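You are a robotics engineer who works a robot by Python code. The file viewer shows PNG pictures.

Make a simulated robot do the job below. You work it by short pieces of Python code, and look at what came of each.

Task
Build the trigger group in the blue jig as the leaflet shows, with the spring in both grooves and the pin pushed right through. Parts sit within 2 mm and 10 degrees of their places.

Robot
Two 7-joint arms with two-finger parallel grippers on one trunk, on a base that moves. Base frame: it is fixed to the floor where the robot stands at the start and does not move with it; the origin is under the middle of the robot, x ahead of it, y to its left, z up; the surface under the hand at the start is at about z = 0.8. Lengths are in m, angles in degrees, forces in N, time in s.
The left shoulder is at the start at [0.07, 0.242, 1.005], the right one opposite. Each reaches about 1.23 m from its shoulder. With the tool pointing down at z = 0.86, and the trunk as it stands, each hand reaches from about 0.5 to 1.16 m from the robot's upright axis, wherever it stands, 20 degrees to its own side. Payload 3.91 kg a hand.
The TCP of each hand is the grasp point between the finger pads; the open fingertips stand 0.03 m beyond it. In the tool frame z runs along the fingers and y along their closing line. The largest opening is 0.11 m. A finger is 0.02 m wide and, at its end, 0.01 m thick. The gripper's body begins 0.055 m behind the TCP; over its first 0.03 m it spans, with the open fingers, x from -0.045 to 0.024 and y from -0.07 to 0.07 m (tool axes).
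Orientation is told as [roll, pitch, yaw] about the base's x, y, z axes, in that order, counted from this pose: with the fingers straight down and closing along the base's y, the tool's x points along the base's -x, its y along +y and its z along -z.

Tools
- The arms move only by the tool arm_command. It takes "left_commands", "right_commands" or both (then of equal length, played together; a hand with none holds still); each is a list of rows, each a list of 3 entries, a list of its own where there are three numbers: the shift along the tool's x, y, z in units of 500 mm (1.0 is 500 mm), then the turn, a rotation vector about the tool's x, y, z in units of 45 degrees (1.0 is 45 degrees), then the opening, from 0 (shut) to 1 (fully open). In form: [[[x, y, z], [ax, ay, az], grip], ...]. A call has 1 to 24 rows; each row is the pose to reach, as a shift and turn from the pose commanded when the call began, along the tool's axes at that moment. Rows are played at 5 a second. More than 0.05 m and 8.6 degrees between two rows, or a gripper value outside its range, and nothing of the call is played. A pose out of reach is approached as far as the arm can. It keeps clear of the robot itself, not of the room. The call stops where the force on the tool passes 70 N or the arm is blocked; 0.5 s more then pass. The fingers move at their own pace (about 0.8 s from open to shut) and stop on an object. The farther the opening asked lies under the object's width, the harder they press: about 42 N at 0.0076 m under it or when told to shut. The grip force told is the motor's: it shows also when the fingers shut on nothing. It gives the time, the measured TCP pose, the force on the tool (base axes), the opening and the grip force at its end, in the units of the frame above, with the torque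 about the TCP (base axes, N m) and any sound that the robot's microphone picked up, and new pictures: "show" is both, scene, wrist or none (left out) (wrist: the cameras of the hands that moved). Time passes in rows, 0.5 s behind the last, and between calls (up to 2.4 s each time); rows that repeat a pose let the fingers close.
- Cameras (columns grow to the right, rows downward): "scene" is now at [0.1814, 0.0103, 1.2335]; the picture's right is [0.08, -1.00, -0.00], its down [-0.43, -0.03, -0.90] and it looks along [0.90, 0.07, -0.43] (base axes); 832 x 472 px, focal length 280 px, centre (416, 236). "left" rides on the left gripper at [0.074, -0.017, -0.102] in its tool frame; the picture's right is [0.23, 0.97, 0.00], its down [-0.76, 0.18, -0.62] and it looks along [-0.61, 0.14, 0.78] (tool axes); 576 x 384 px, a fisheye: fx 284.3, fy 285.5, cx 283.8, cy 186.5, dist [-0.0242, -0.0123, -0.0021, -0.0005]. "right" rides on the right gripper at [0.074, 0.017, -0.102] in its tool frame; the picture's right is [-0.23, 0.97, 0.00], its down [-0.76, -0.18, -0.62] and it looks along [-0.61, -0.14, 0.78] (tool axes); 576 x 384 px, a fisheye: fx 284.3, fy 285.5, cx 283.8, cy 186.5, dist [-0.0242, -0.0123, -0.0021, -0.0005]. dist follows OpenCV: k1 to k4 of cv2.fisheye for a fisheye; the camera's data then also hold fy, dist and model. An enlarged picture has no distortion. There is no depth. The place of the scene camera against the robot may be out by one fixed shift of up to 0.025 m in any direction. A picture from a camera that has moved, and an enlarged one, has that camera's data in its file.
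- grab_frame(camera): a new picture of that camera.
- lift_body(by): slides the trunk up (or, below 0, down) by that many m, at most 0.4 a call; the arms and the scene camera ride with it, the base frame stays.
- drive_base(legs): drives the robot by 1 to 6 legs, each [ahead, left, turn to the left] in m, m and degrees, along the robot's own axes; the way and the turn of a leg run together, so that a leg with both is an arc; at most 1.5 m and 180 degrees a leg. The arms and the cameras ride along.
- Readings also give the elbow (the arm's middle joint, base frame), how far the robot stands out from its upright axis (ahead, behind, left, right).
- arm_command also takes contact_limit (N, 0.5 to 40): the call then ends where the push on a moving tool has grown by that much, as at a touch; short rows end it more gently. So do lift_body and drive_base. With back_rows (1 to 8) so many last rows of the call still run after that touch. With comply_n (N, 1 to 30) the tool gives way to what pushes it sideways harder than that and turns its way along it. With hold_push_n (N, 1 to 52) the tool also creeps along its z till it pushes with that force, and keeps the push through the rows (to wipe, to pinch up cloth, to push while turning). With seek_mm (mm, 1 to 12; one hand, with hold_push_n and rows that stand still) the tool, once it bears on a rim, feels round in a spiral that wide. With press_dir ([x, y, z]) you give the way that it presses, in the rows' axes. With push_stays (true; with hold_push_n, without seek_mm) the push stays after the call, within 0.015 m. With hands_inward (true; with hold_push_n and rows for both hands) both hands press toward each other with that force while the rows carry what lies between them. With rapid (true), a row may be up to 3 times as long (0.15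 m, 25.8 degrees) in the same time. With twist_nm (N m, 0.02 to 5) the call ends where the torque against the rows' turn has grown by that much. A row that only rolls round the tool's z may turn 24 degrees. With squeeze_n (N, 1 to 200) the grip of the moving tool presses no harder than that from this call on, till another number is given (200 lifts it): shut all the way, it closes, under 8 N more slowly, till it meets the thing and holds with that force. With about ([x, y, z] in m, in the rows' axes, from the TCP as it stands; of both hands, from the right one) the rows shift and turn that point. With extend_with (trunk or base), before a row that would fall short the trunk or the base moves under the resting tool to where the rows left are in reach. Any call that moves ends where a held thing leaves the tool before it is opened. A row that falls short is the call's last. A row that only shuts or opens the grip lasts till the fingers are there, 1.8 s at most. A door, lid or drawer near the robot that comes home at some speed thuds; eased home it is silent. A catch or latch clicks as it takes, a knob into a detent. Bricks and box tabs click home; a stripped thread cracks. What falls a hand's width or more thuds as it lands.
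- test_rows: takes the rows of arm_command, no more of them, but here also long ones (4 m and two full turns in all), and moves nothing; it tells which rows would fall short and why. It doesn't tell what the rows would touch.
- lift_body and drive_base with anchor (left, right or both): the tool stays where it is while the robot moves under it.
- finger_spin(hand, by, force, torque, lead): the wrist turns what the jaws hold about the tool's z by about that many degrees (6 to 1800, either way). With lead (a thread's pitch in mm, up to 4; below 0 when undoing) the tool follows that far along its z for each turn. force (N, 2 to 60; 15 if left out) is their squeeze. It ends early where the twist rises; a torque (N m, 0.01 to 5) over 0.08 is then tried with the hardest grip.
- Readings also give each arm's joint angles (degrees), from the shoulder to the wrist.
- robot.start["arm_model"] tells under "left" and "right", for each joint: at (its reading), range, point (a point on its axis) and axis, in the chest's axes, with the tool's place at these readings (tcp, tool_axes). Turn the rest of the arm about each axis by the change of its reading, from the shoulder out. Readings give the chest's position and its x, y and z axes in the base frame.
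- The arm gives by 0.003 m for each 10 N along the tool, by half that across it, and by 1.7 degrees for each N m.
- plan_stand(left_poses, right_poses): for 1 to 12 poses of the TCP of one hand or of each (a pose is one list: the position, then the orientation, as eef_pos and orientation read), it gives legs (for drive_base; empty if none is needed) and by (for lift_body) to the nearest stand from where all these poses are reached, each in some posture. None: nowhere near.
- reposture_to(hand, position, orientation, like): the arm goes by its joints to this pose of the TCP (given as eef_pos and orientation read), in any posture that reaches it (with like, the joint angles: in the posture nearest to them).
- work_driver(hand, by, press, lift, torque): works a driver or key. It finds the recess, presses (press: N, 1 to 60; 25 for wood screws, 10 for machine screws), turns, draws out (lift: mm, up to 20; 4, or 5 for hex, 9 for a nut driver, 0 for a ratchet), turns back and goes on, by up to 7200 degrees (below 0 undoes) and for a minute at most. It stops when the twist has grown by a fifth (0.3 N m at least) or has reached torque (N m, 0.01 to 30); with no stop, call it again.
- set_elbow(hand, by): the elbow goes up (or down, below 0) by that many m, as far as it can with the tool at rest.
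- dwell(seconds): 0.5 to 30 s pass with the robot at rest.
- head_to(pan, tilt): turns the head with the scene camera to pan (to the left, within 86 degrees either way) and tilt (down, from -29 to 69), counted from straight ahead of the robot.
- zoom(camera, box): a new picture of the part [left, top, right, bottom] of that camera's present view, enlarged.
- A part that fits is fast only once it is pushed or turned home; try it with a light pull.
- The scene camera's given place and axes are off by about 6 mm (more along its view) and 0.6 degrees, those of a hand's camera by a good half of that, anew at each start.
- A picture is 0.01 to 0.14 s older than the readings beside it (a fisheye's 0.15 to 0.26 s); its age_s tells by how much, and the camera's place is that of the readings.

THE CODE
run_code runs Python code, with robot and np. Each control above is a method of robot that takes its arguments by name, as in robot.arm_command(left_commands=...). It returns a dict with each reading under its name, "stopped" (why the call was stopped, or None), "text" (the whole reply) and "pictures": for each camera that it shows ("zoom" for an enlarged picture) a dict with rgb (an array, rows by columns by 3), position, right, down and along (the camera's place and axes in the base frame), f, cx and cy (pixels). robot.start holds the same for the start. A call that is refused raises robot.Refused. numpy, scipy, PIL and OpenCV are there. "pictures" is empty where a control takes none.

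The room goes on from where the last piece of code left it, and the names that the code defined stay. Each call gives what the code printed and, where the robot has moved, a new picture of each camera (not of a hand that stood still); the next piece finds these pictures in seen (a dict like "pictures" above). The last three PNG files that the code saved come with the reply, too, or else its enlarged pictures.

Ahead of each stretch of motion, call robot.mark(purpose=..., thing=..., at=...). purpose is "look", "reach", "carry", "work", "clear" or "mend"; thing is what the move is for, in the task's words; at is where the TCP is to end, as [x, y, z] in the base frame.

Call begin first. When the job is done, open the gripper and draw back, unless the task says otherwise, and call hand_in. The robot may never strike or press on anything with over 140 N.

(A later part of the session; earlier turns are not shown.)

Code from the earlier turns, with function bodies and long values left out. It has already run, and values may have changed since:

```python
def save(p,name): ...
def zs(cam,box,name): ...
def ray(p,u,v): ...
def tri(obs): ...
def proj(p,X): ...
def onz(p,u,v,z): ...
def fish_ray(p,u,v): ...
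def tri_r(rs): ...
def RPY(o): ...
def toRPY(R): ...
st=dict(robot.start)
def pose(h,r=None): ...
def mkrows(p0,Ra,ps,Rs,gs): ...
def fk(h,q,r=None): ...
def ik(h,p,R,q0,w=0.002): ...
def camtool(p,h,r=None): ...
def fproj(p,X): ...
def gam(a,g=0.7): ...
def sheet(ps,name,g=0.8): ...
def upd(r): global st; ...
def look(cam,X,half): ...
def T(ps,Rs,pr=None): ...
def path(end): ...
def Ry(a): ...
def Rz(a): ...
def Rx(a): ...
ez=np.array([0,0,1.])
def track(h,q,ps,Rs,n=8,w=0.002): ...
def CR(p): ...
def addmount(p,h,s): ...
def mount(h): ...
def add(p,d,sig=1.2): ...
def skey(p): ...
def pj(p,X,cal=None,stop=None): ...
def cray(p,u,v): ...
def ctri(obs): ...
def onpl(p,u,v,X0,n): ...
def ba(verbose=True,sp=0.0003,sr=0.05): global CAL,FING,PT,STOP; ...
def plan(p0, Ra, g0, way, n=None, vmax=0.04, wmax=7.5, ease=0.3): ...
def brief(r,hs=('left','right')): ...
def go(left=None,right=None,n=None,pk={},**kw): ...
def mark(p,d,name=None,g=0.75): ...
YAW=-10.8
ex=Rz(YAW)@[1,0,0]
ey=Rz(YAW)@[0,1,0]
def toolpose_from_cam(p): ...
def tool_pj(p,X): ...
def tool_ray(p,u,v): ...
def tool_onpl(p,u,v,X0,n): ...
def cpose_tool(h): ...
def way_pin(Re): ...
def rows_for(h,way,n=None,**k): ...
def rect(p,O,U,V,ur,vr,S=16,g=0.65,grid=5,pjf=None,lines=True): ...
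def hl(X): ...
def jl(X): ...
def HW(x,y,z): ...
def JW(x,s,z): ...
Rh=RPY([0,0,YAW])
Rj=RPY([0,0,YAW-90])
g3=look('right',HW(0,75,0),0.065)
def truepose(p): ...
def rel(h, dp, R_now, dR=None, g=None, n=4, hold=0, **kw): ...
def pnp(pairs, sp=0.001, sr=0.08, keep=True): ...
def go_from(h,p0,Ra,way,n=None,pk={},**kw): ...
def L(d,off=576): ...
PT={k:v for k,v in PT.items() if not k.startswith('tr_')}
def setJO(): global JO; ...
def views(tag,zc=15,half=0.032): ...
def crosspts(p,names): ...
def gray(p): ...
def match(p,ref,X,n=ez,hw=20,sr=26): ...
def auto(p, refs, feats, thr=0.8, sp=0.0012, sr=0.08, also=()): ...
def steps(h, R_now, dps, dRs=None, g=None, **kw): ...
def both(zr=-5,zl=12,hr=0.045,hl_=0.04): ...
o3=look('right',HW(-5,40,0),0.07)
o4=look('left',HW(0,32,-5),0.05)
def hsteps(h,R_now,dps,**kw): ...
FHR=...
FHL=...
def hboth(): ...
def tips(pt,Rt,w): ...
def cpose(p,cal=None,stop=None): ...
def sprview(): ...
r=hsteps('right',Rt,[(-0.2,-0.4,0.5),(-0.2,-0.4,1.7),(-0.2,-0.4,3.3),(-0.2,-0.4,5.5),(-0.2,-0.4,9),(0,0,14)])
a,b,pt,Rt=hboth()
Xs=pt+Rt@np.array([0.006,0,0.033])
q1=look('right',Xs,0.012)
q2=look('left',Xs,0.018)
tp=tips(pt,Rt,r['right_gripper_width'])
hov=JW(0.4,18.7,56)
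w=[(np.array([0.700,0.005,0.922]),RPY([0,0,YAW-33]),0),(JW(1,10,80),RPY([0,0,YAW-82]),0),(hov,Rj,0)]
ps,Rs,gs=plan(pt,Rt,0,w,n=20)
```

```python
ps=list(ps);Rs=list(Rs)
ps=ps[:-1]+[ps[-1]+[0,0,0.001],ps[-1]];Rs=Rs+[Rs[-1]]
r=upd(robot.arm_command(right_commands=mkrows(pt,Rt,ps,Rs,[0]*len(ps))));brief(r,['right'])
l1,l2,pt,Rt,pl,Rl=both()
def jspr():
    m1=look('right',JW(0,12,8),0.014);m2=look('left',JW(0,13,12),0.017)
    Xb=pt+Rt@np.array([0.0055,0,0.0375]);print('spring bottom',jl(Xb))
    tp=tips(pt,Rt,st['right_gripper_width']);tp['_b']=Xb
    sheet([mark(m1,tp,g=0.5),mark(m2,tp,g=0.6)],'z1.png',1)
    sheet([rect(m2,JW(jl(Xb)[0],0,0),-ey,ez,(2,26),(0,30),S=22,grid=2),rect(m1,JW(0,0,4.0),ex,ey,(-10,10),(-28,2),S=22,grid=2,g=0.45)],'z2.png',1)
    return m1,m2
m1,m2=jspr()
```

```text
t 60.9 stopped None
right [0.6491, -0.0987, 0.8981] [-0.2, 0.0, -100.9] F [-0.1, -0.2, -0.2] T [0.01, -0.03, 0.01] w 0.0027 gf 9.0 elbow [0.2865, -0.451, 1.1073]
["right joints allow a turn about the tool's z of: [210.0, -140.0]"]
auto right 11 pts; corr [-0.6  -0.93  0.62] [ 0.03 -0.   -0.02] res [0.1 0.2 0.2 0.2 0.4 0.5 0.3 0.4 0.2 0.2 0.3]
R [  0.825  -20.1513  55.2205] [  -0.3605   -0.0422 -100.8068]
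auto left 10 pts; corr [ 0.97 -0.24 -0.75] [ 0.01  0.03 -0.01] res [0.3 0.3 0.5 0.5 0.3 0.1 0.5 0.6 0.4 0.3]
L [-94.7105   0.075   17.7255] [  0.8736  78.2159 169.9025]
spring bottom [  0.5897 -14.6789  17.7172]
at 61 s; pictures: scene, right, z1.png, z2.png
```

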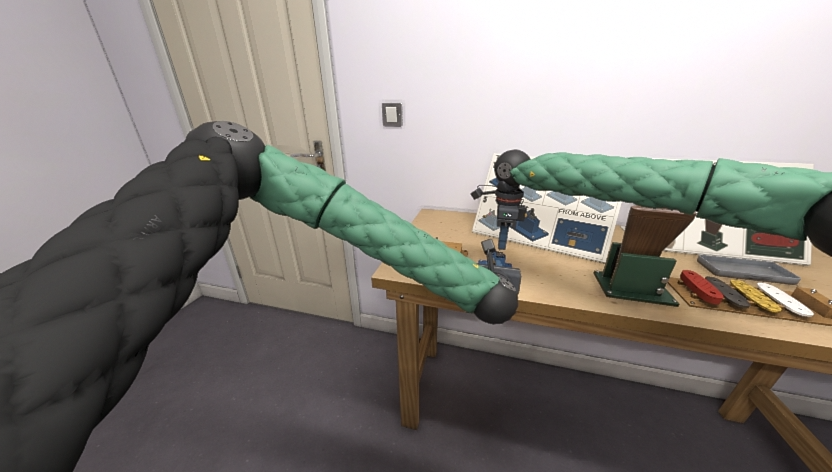

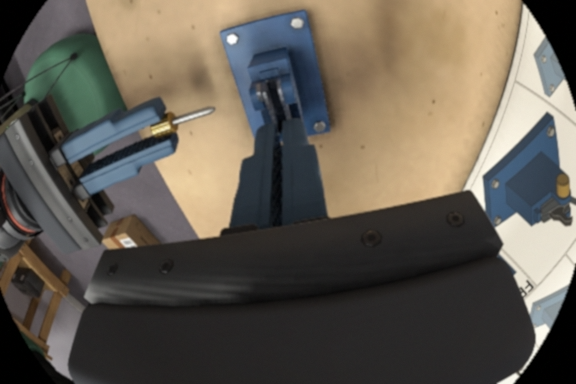

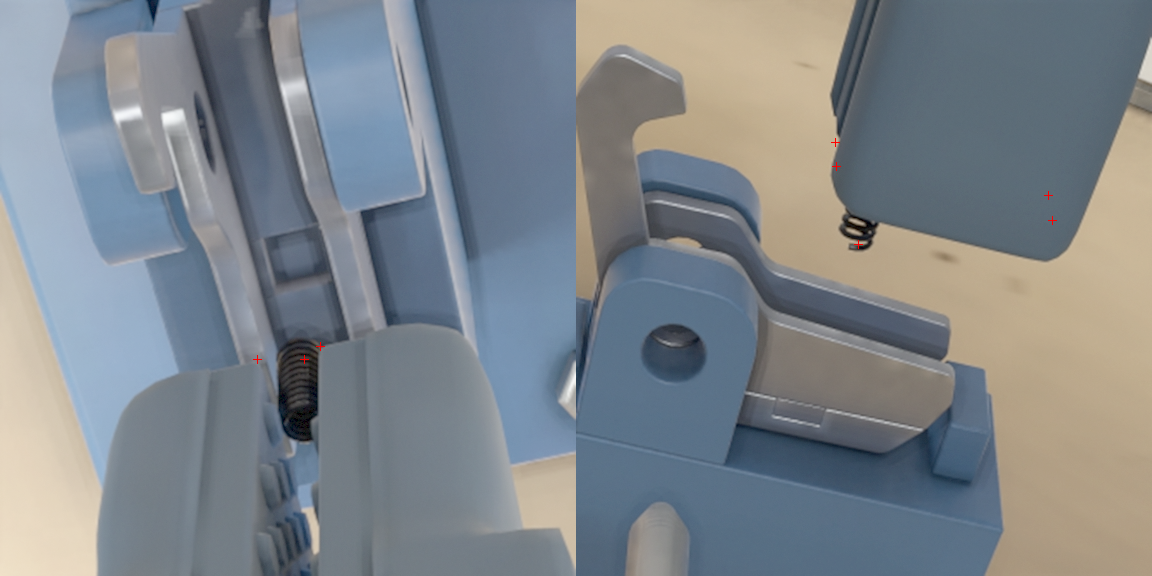

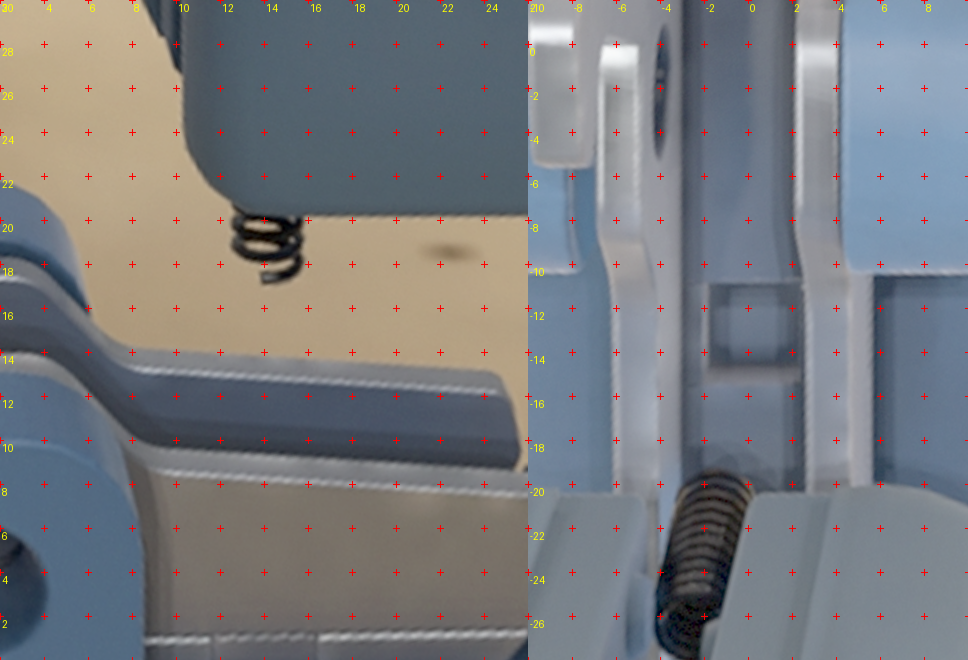

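```python
d=np.array([0,-1.1,-11.3])
r=steps('right',Rt,[d*[0,0.6,0.12],d*[0,1,0.35],d*[1,1,0.62],d*[1,1,0.85],d,d])
l1,l2,pt,Rt,pl,Rl=both();m1,m2=jspr()
```

```text
t 62.2 stopped None
right [0.6498, -0.0972, 0.8878] [-0.2, 0.0, -100.8] F [1.0, 0.6, 0.2] T [0.03, 0.02, -0.02] w 0.0027 gf 8.0 elbow [0.286, -0.4534, 1.1031]
["right joints allow a turn about the tool's z of: [210.0, -140.0]"]
auto right 11 pts; corr [-0.7  -0.91  0.29] [ 0.02 -0.02  0.03] res [0.2 0.2 0.2 0.1 0.9 0.5 0.4 0.5 0.6 0.3 0.3]
R [  0.794  -19.0686  44.5241] [  -0.3933    0.0177 -100.7075]
auto left 9 pts; corr [ 1.03 -0.21 -0.84] [ 0.01  0.03 -0.  ] res [0.2 0.5 0.8 0.3 0.3 0.1 0.6 0.6 0.4]
L [-94.7995   0.0255  17.6897] [  0.8472  78.2118 169.8707]
spring bottom [  0.5277 -13.5574   7.0266]
at 62 s; pictures: scene, right, z1.png, z2.png
```

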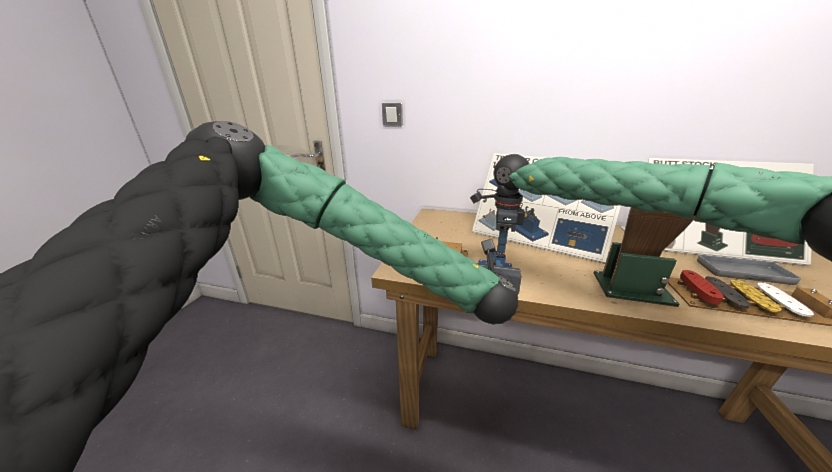

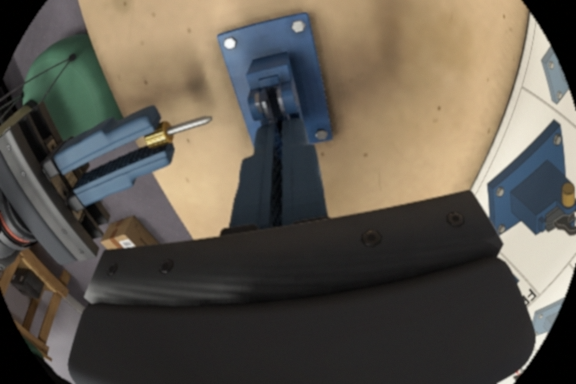

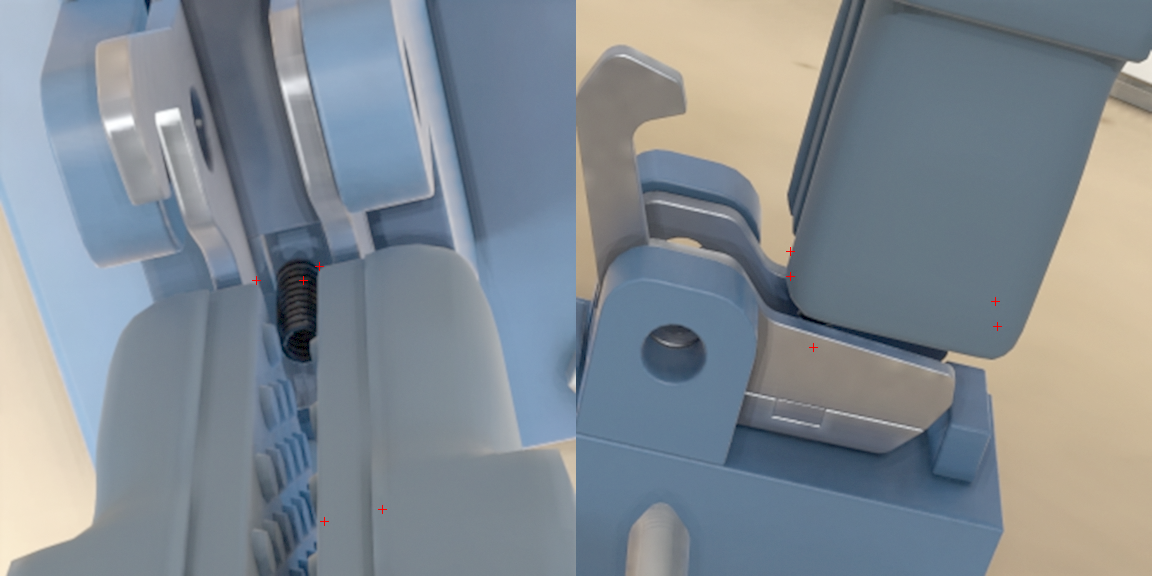

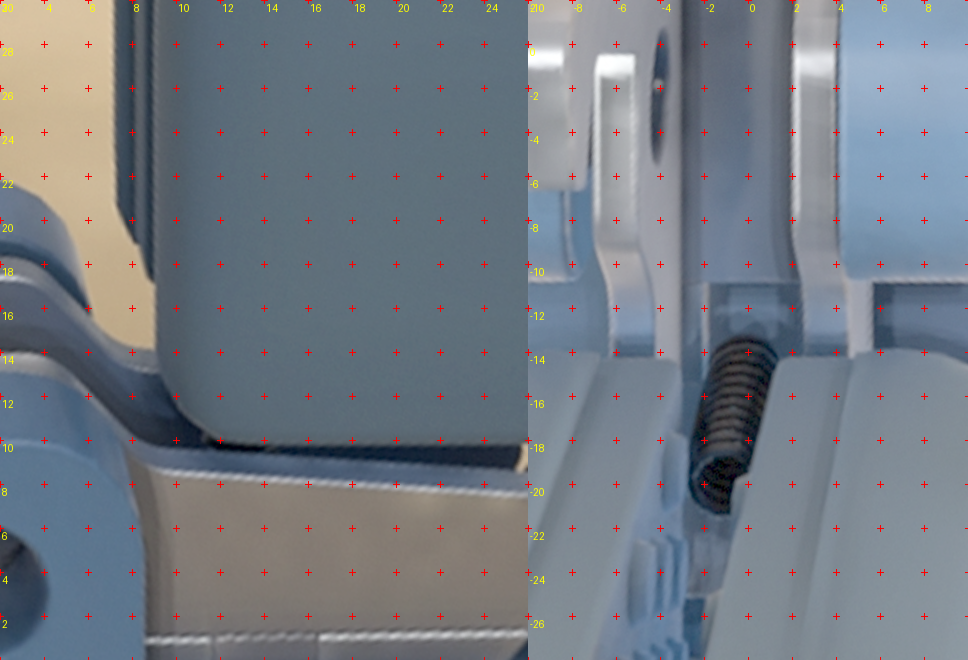

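```python
r=steps('right',Rt,[(0,0,-1.2),(0,0,-2.3),(0,0,-3.0),(0,0,-3.0),(0,0,-3.0)])
l1,l2,pt,Rt,pl,Rl=both();m1,m2=jspr()
```

```text
t 63.3 stopped None
right [0.648, -0.0971, 0.8869] [-0.2, 0.0, -100.8] F [-0.2, -0.2, 0.6] T [-0.04, 0.03, 0.01] w 0.0027 gf 8.9 elbow [0.286, -0.4534, 1.1031]
["right joints allow a turn about the tool's z of: [210.0, -140.0]"]
auto right 11 pts; corr [ 0.78 -0.83 -0.95] [ 0.04 -0.    0.01] res [0.2 0.2 0.2 0.4 0.3 0.3 0.3 0.7 0.4 0.3 0.2]
R [ -0.0193 -19.4184  42.6067] [  -0.3703    0.0404 -100.7553]
auto left 9 pts; corr [ 0.94 -0.21 -0.79] [ 0.02  0.03 -0.01] res [0.1 0.4 0.6 0.3 0.3 0.2 0.6 0.4 0.4]
L [-94.7615   0.1075  17.7395] [  0.8581  78.2179 169.8893]
spring bottom [ -0.266  -13.8922   5.1113]
at 63 s; pictures: scene, z1.png, z2.png
```

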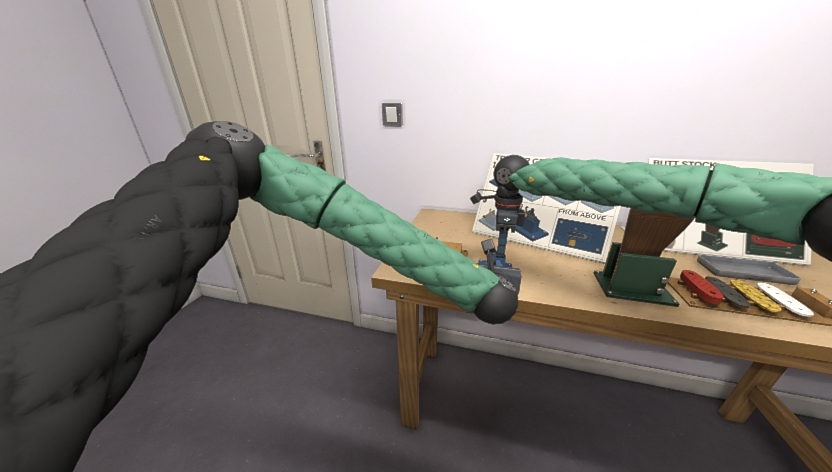

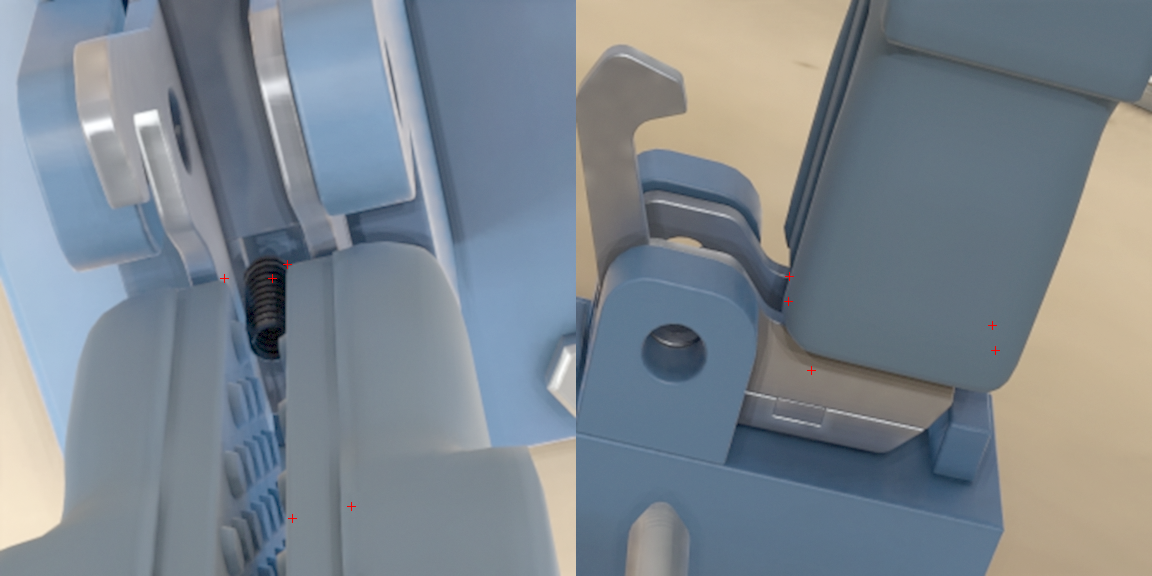

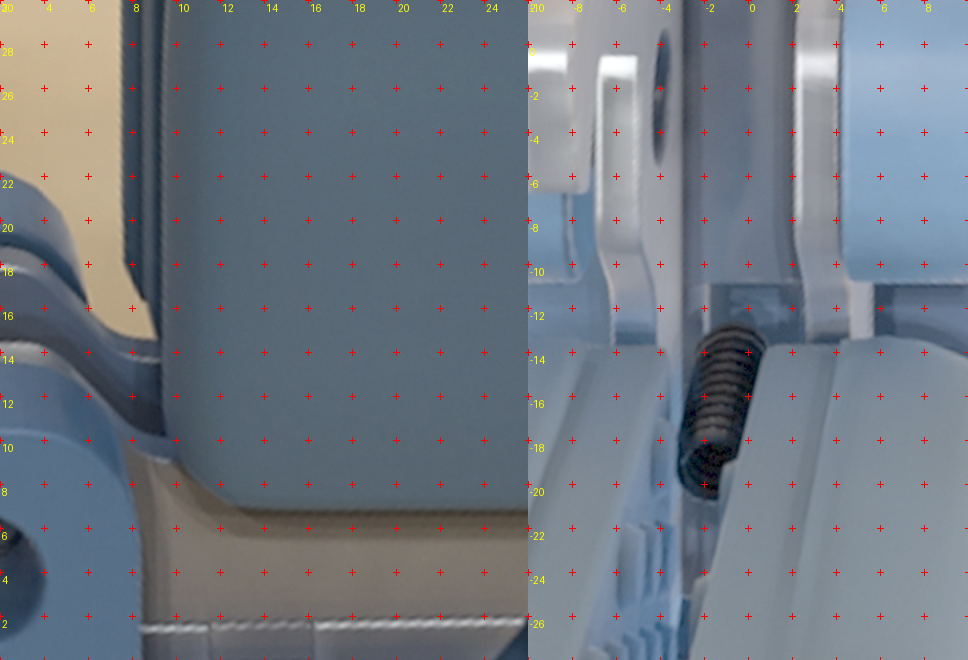

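```python
r=steps('right',Rt,[(0.8,-0.35,-0.4),(0.8,-0.35,-0.9),(0.8,-0.35,-0.9)])
l1,l2,pt,Rt,pl,Rl=both();m1,m2=jspr()
```

```text
t 64.0 stopped None
right [0.6479, -0.0977, 0.8866] [-0.1, 0.1, -100.9] F [0.3, -0.1, 2.8] T [-0.02, -0.04, -0.03] w 0.0027 gf 9.1 elbow [0.2864, -0.4558, 1.1039]
["right joints allow a turn about the tool's z of: [210.0, -140.0]"]
auto right 10 pts; corr [-0.69  1.1  -0.54] [-0.01 -0.01 -0.02] res [0.1 0.3 0.2 1.2 0.7 0.2 0.7 0.7 0.6 0.1]
R [  1.0184 -19.1951  41.7259] [  -0.2962    0.0721 -100.7752]
auto left 9 pts; corr [ 0.96 -0.19 -0.98] [ 0.01  0.03 -0.01] res [0.2 0.4 0.6 0.1 0.3 0.2 0.6 0.5 0.4]
L [-94.9839   0.0841  17.979 ] [  0.8802  78.2237 169.9056]
spring bottom [  0.8222 -13.648    4.2333]
at 64 s; pictures: scene, z1.png, z2.png
```

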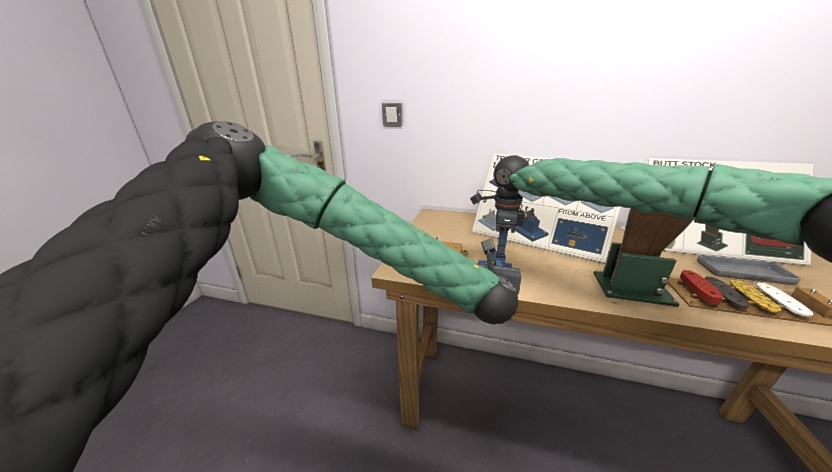

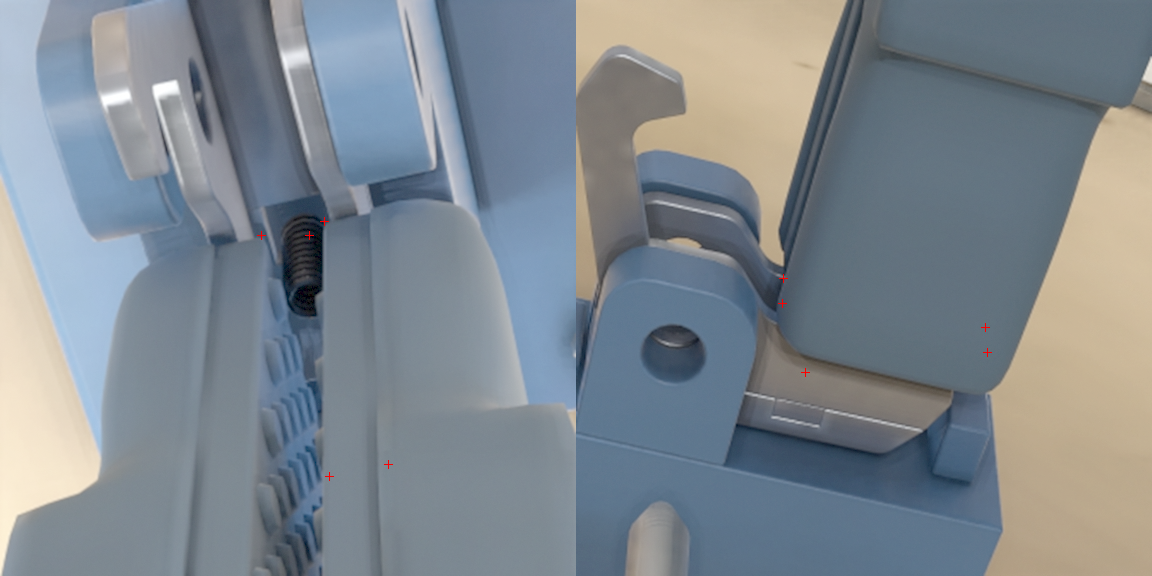

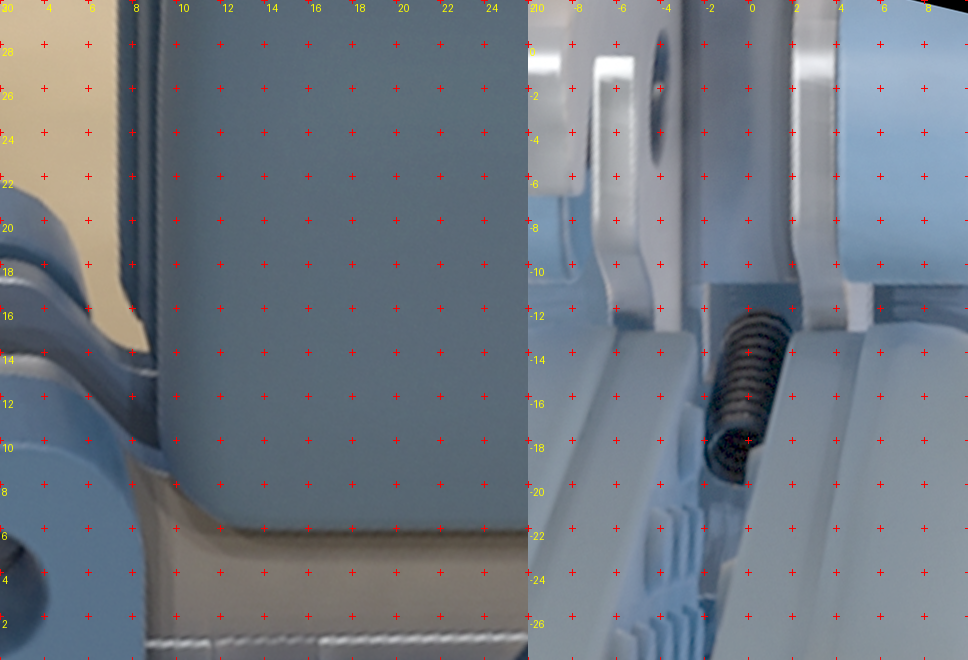

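```python
robot.mark(purpose='clear',thing='spring',at=list(map(float,pt+[0,0,0.03])))
r=steps('right',Rt,[(0,0,0)]*3,g=[0.007]*3)
l1,l2,pt,Rt,pl,Rl=both();m1,m2=jspr()
```

```text
t 65.4 stopped None
right [0.6478, -0.0967, 0.8836] [-0.6, 0.0, -100.6] F [-4.6, 0.7, -0.5] T [-0.02, 0.11, 0.03] w 0.0097 gf 6.2 elbow [0.2885, -0.451, 1.1011]
["right joints allow a turn about the tool's z of: [210.0, -140.0]"]
auto right 10 pts; corr [-0.62  0.2   0.21] [ 0.03 -0.02 -0.01] res [0.3 0.2 0.2 1.1 0.7 0.3 0.7 0.6 0.7 0.4]
R [  0.5673 -18.8799  39.9217] [  -0.5881   -0.0398 -100.599 ]
auto left 9 pts; corr [ 1.   -0.22 -0.88] [ 0.01  0.03 -0.01] res [0.2 0.5 0.6 0.2 0.2 0.2 0.6 0.5 0.5]
L [-94.8081   0.0652  17.8197] [  0.8404  78.2161 169.8698]
spring bottom [  0.1632 -13.4073   2.4199]
at 65 s; pictures: scene, right, z1.png, z2.png
```

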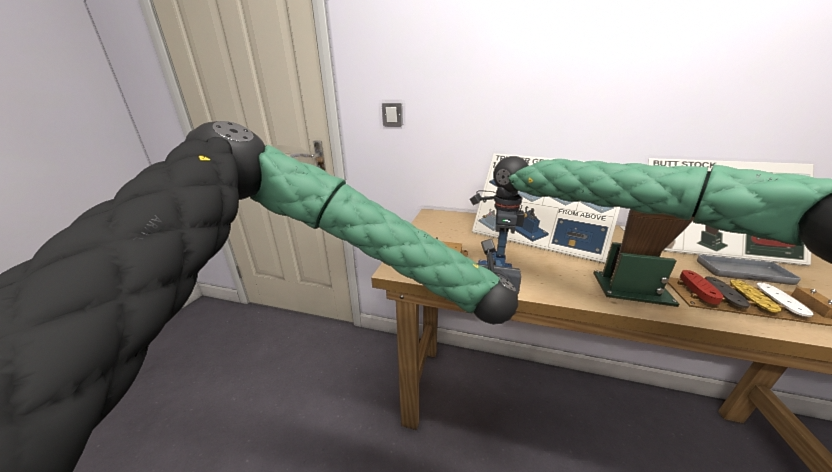

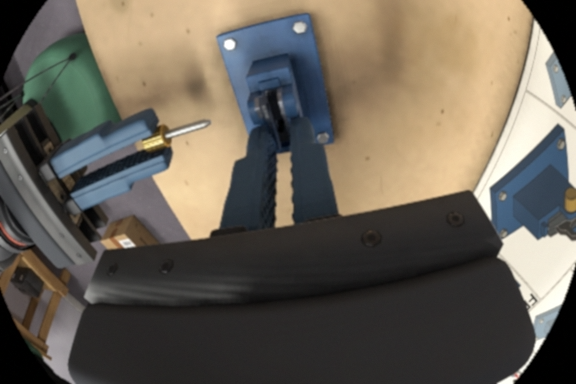

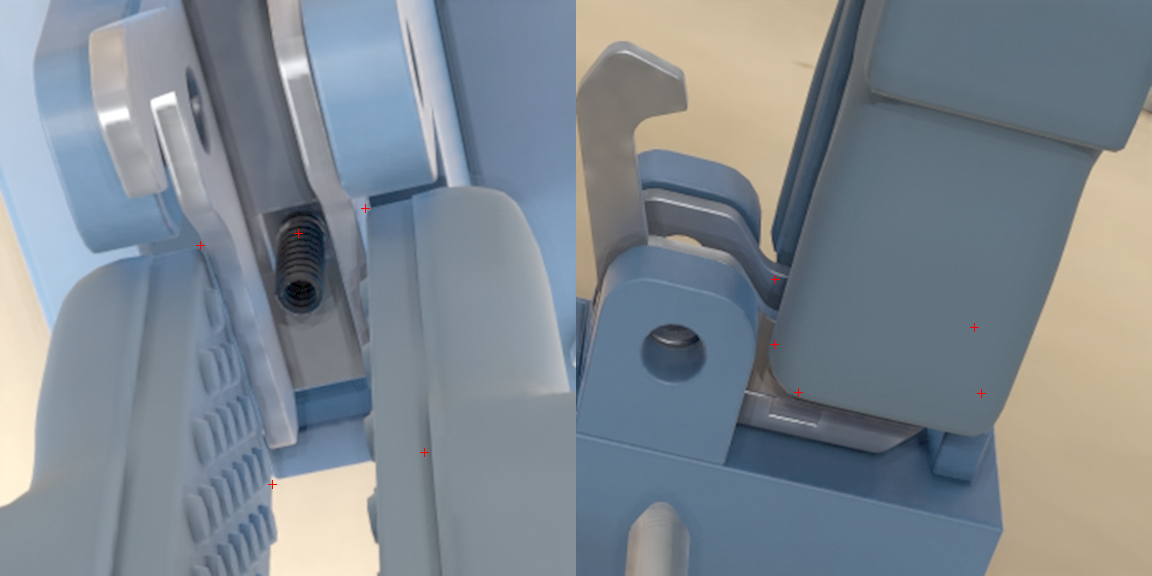

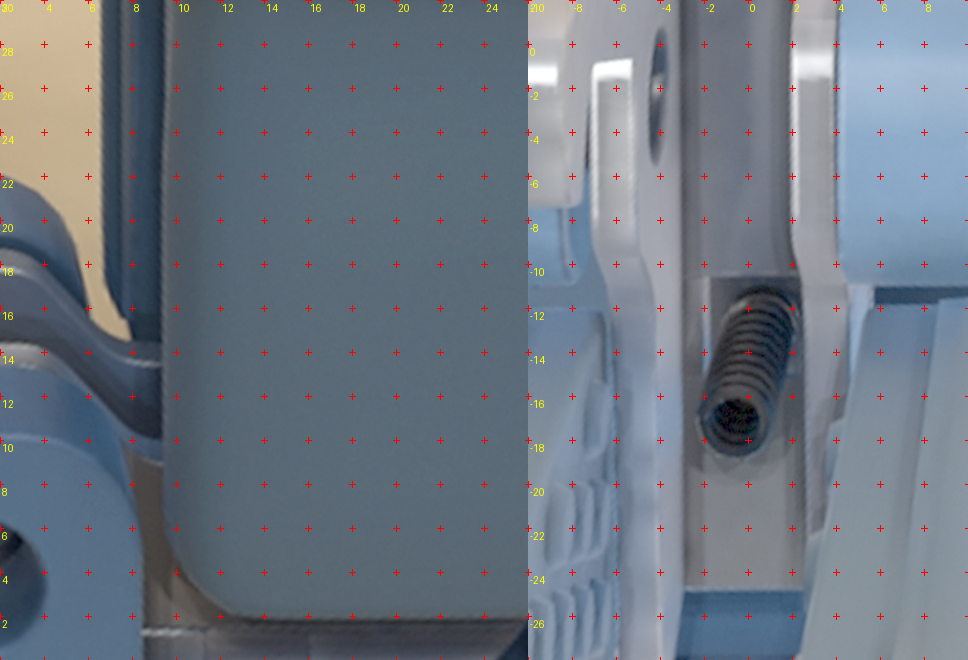

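```python
r=steps('right',Rt,[(0,0,0),(0,0,0),(0,0,1),(0,0.5,6),(0,1,16),(0,1,29),(0,0,40)],g=[0.017]*7,squeeze_n=200)
l1,l2,pt,Rt,pl,Rl=both()
m1=look('right',JW(0,9,5),0.024);m2=look('left',JW(-3,9,8),0.025)
sheet([m1,m2],'z1.png',0.6)
sheet([rect(m2,JW(-4.8,0,0),-ey,ez,(-20,38),(-2,34),S=14)],'z2.png',1)
sheet([rect(m1,JW(0,0,4),ex,ey,(-10,10),(-30,10),S=20,g=0.5,grid=2),rect(m1,JW(0,0,12.3),ex,ey,(-10,10),(-30,10),S=20,g=0.5,grid=2)],'z3.png',1)
```

```text
t 67.6 stopped None
right [0.6498, -0.0947, 0.9244] [-0.1, 0.0, -101.1] F [0.5, 0.2, -0.1] T [0.0, -0.03, 0.04] w 0.0167 gf 0.1 elbow [0.2858, -0.4521, 1.1215]
["right joints allow a turn about the tool's z of: [210.0, -140.0]"]
auto right 11 pts; corr [-0.71 -1.82  2.59] [ 0.01 -0.    0.01] res [0.1 1.  2.3 0.3 0.3 0.2 0.1 0.2 0.1 0.1 0. ]
R [  1.2128 -18.6546  76.8475] [  -0.1791    0.1323 -101.139 ]
auto left 10 pts; corr [ 0.97 -0.36 -0.56] [ 0.01  0.03 -0.  ] res [0.2 0.1 0.2 0.4 0.4 0.2 0.3 0.2 0.4 0.1]
L [-94.6007   0.1474  17.7748] [  0.8672  78.2245 169.8948]
at 68 s; pictures: scene, right, z1.png, z2.png, z3.png
```

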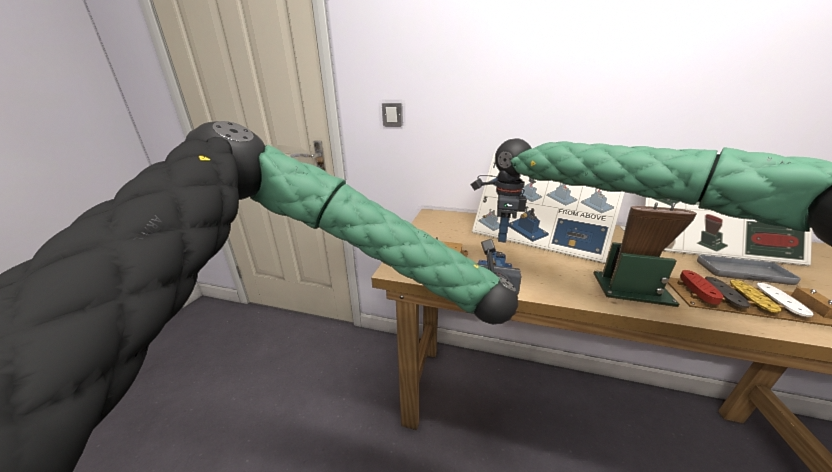

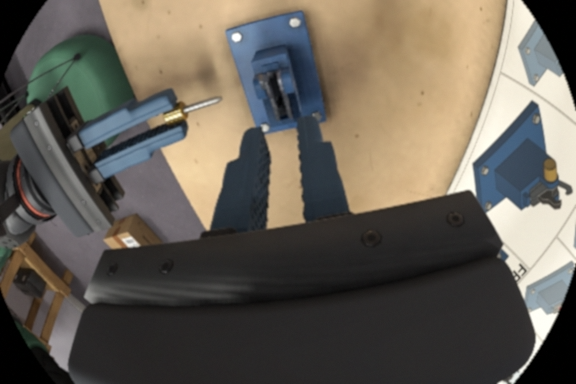

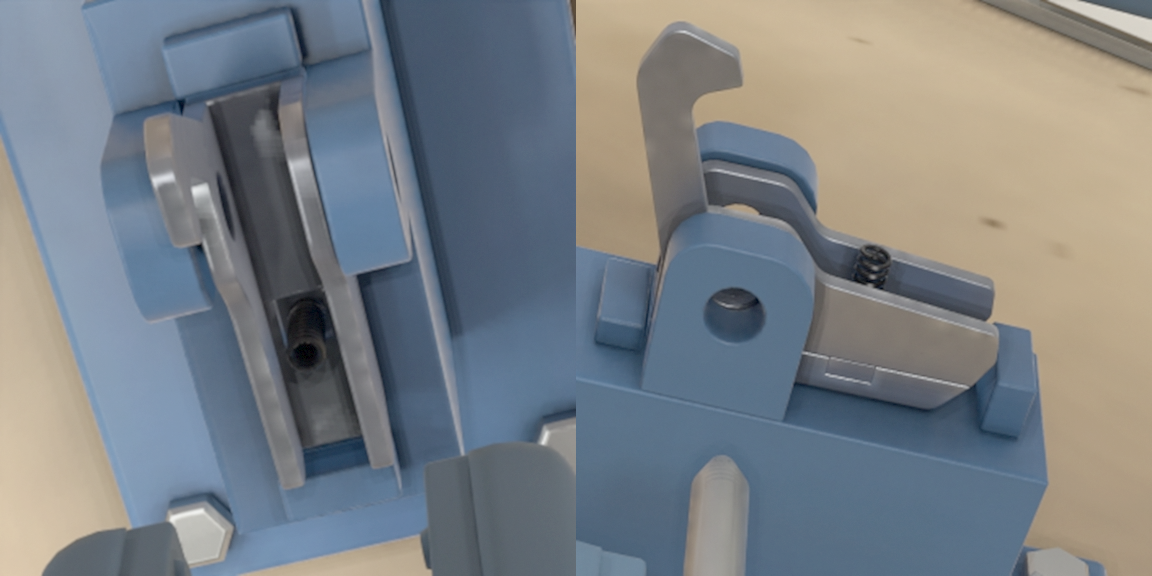

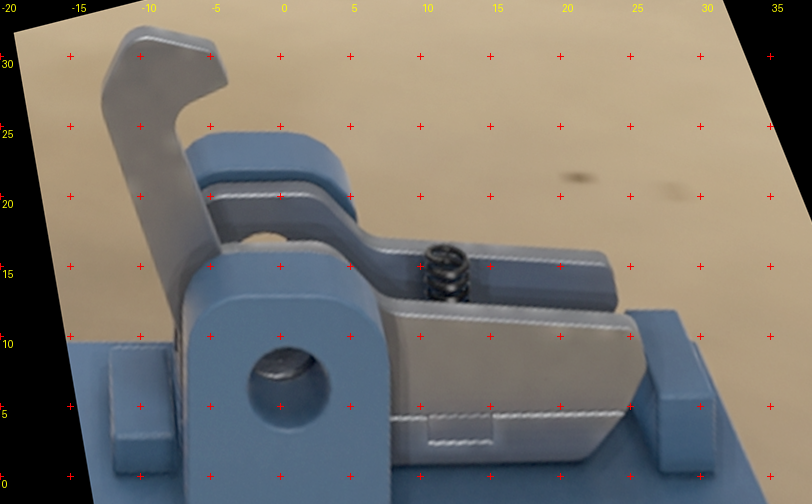

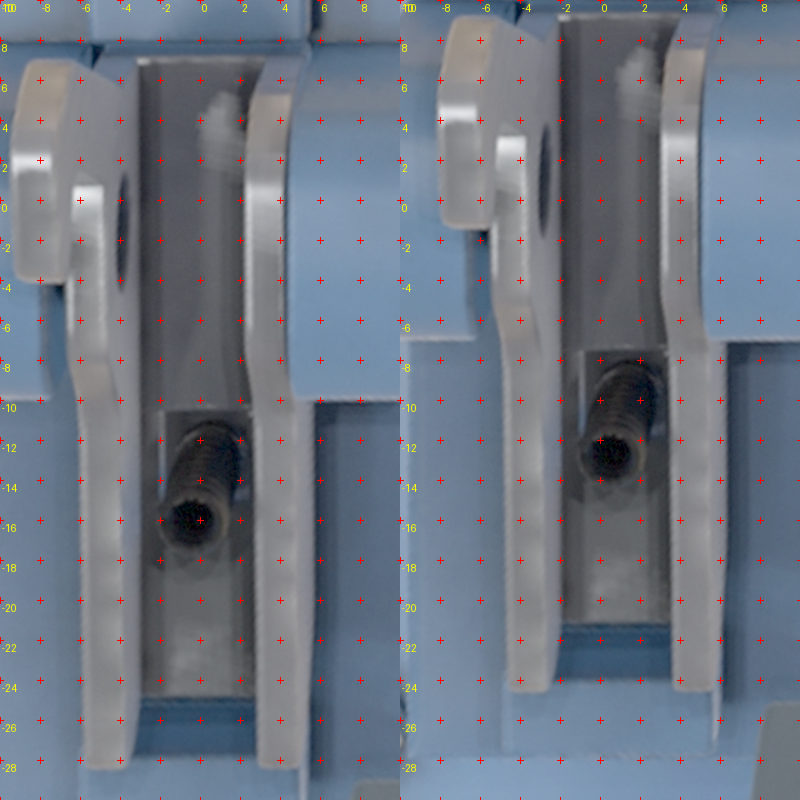

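```python
spr_ref=(m1,m2)
b=look('left',HW(0,32,-5),0.05);auto(b,[o4],FHL)
s1=look('left',HW(2,62,8),0.022)
print(skey(s1)==skey(b))
sheet([rect(s1,HW(0,59.6,0),ex,ez,(-20,26),(-4,26),S=20,g=0.5,grid=2)],'z1.png',1)
sheet([rect(o3,HW(0,0,4),ey,-ex,(54,70),(-26,20),S=16,g=0.5,grid=2),rect(o3,HW(0,0,19),ey,-ex,(54,70),(-26,20),S=16,g=0.5,grid=2)],'z2.png',1)
F=robot.grab_frame(camera='scene')['pictures']['scene']
p=zs('scene',[582,172,622,205],'z3.png')
```

```text
auto left 9 pts; corr [ 0.56 -0.41 -0.27] [0.01 0.01 0.04] res [0.1 0.3 0.1 0.3 0.1 0.1 0.1 0.2 0.6]
True
14.30 times; it has an f, cx and cy of its own
at 68 s; pictures: z1.png, z2.png, z3.png
```

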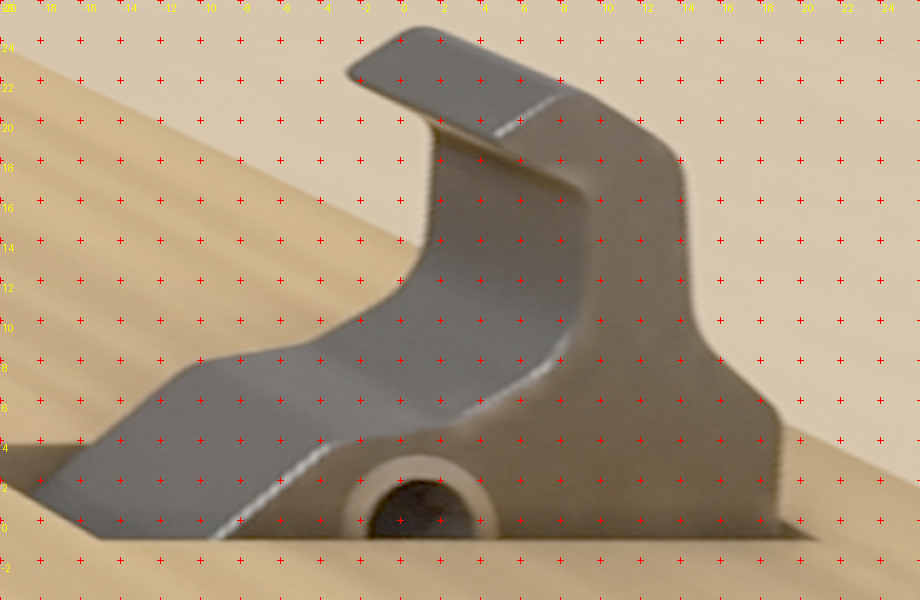

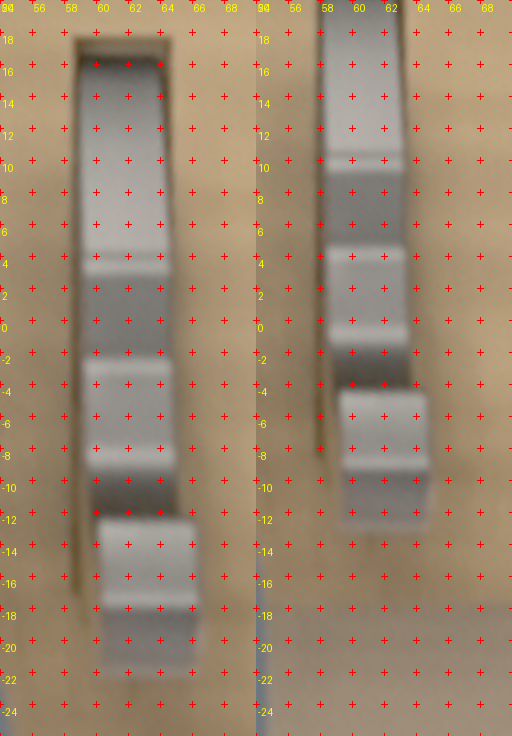

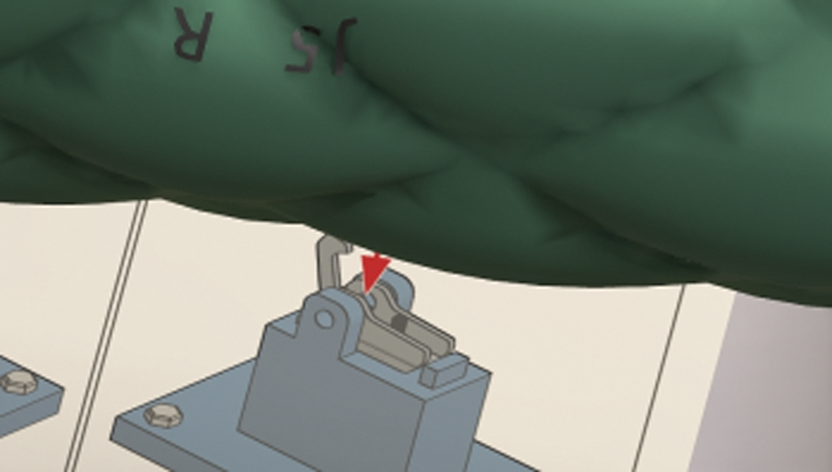

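```python
pre=HW(12.5,62.2,58)
w=[((pt+pre)/2*[1,1,0]+[0,0,0.922],RPY([0,0,YAW-45]),0.017),(pre,Rh,0.017)]
robot.mark(purpose='reach',thing='lever (disconnector)',at=list(map(float,HW(12.5,62.2,42))))
r=go_from('right',pt,Rt,w,n=17)
def hboth(c=50):
    a=look('right',HW(-5,c,0),0.07);b=look('left',HW(0,32,-5),0.05)
    pt,Rt=auto(a,[o3,g3],FHR);print('R',hl(pt),toRPY(Rt))
    pl,Rl=auto(b,[o4],FHL)
    return a,b,pt,Rt
a,b,pt,Rt=hboth()
def dview():
    q1=look('right',HW(2,62,12),0.022);q2=look('left',HW(4,62,14),0.024)
    tp=tips(pt,Rt,st['right_gripper_width'])
    sheet([mark(q1,tp,g=0.6),mark(q2,tp,g=0.6)],'z1.png',1)
    sheet([rect(q1,HW(0,0,4),ey,-ex,(52,72),(-26,20),S=16,g=0.5,grid=2),rect(q1,HW(0,0,19.3),ey,-ex,(52,72),(-26,20),S=16,g=0.5,grid=2)],'z2.png',1)
    return q1,q2
q1,q2=dview()
```

```text
t 72.1 stopped None
right [0.7353, 0.0799, 0.897] [0.0, 0.1, -10.8] F [-0.4, 0.1, -1.2] T [-0.01, 0.01, 0.03] w 0.0167 gf 0.0 elbow [0.3677, -0.2688, 1.0825]
["right joints allow a turn about the tool's z of: [300.0, -50.0]"]
auto right 12 pts; corr [-0.08  1.42 -0.83] [-0.02  0.    0.  ] res [0.8 0.3 5.2 2.9 0.7 0.9 0.9 0.4 0.2 0.5 0.4 0.5]
R [12.3171 61.4092 60.673 ] [ -0.087    0.236  -10.7826]
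auto left 9 pts; corr [ 0.56 -0.49 -0.18] [ 0.01 -0.01  0.01] res [0.1 0.1 0.2 0.6 0.  0.2 0.2 0.1 0.1]
at 72 s; pictures: scene, right, z1.png, z2.png
```

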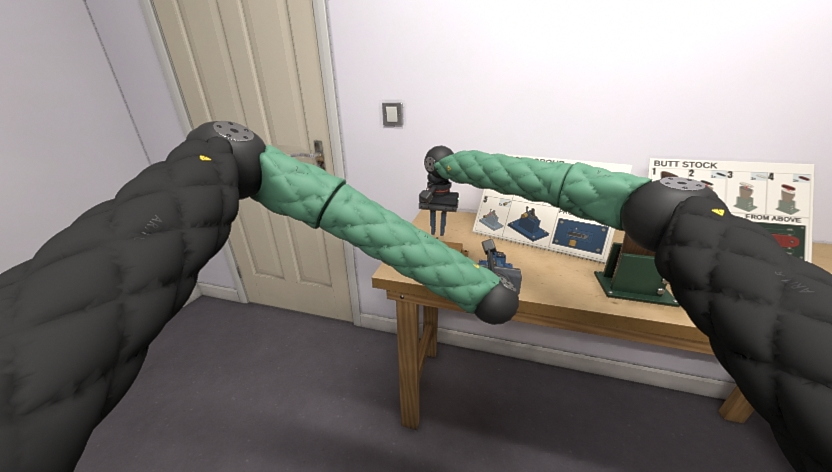

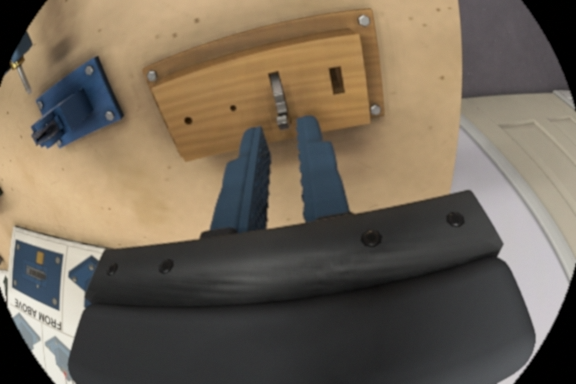

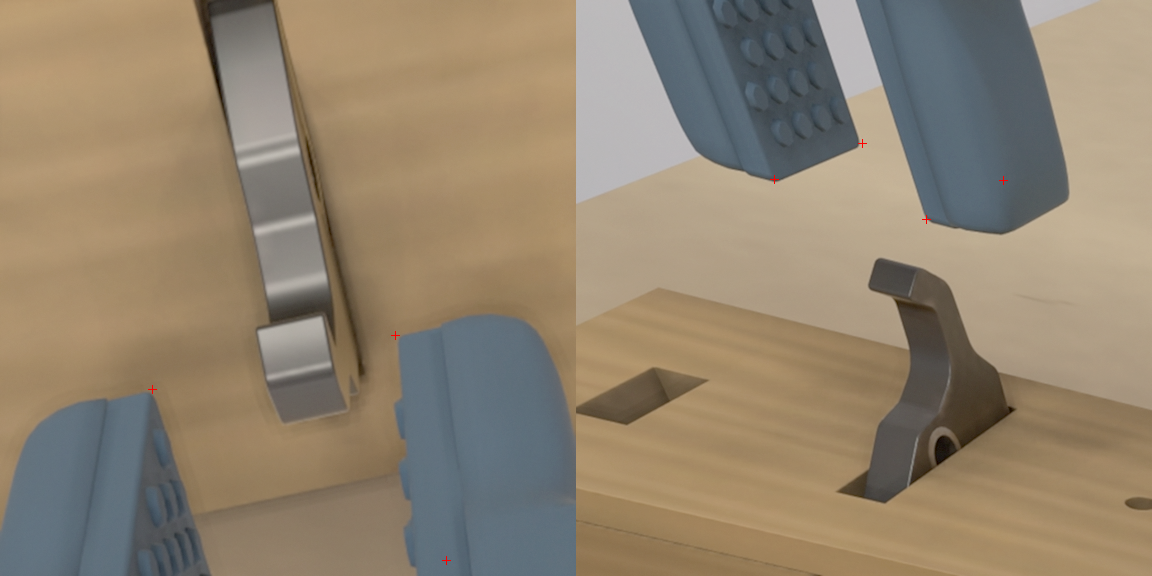

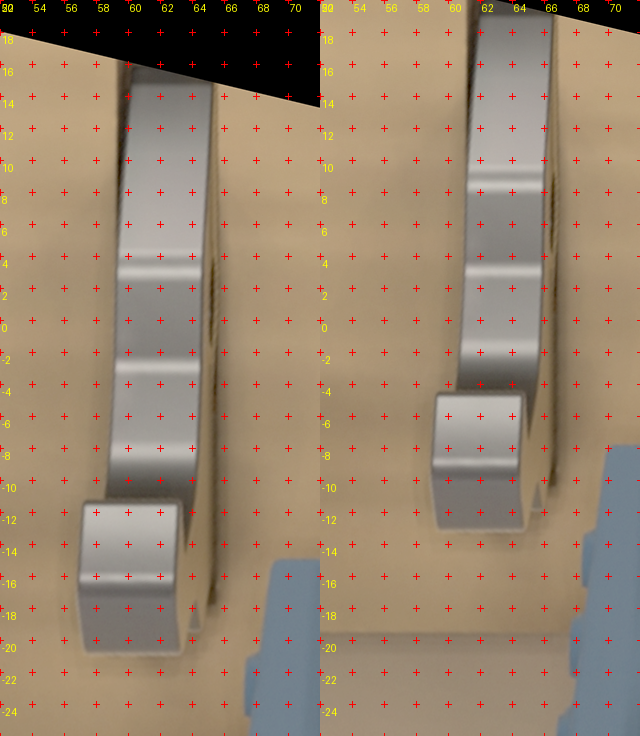

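```python
d=np.array([0.5,0.6,-18.3])
r=hsteps('right',Rt,[d*[0.5,0.5,0.12],d*[1,1,0.42],d*[1,1,0.76],d*[1,1,0.95],d,d,d,d],g=[0.017,0.017,0.013,0.013,0.013,0,0,0])
a,b,pt,Rt=hboth();q1,q2=dview()
```

```text
t 74.1 stopped None
right [0.7356, 0.0819, 0.8772] [-0.2, 0.0, -10.4] F [0.3, 0.4, 0.5] T [-0.01, 0.01, 0.01] w 0.0045 gf 42.6 elbow [0.3672, -0.269, 1.078]
["right joints allow a turn about the tool's z of: [310.0, -50.0]"]
auto right 12 pts; corr [ 0.1   0.45 -0.77] [-0.01 -0.    0.01] res [0.3 0.2 0.3 0.8 0.5 1.  1.  0.3 0.2 0.3 0.2 0.9]
R [12.4799 62.5222 42.8662] [ -0.2167  -0.0075 -10.4452]
auto left 9 pts; corr [ 0.62 -0.47 -0.21] [ 0.01 -0.01  0.01] res [0.1 0.1 0.1 0.2 0.1 0.2 0.2 0.1 0.2]
at 74 s; pictures: scene, right, z1.png, z2.png
```

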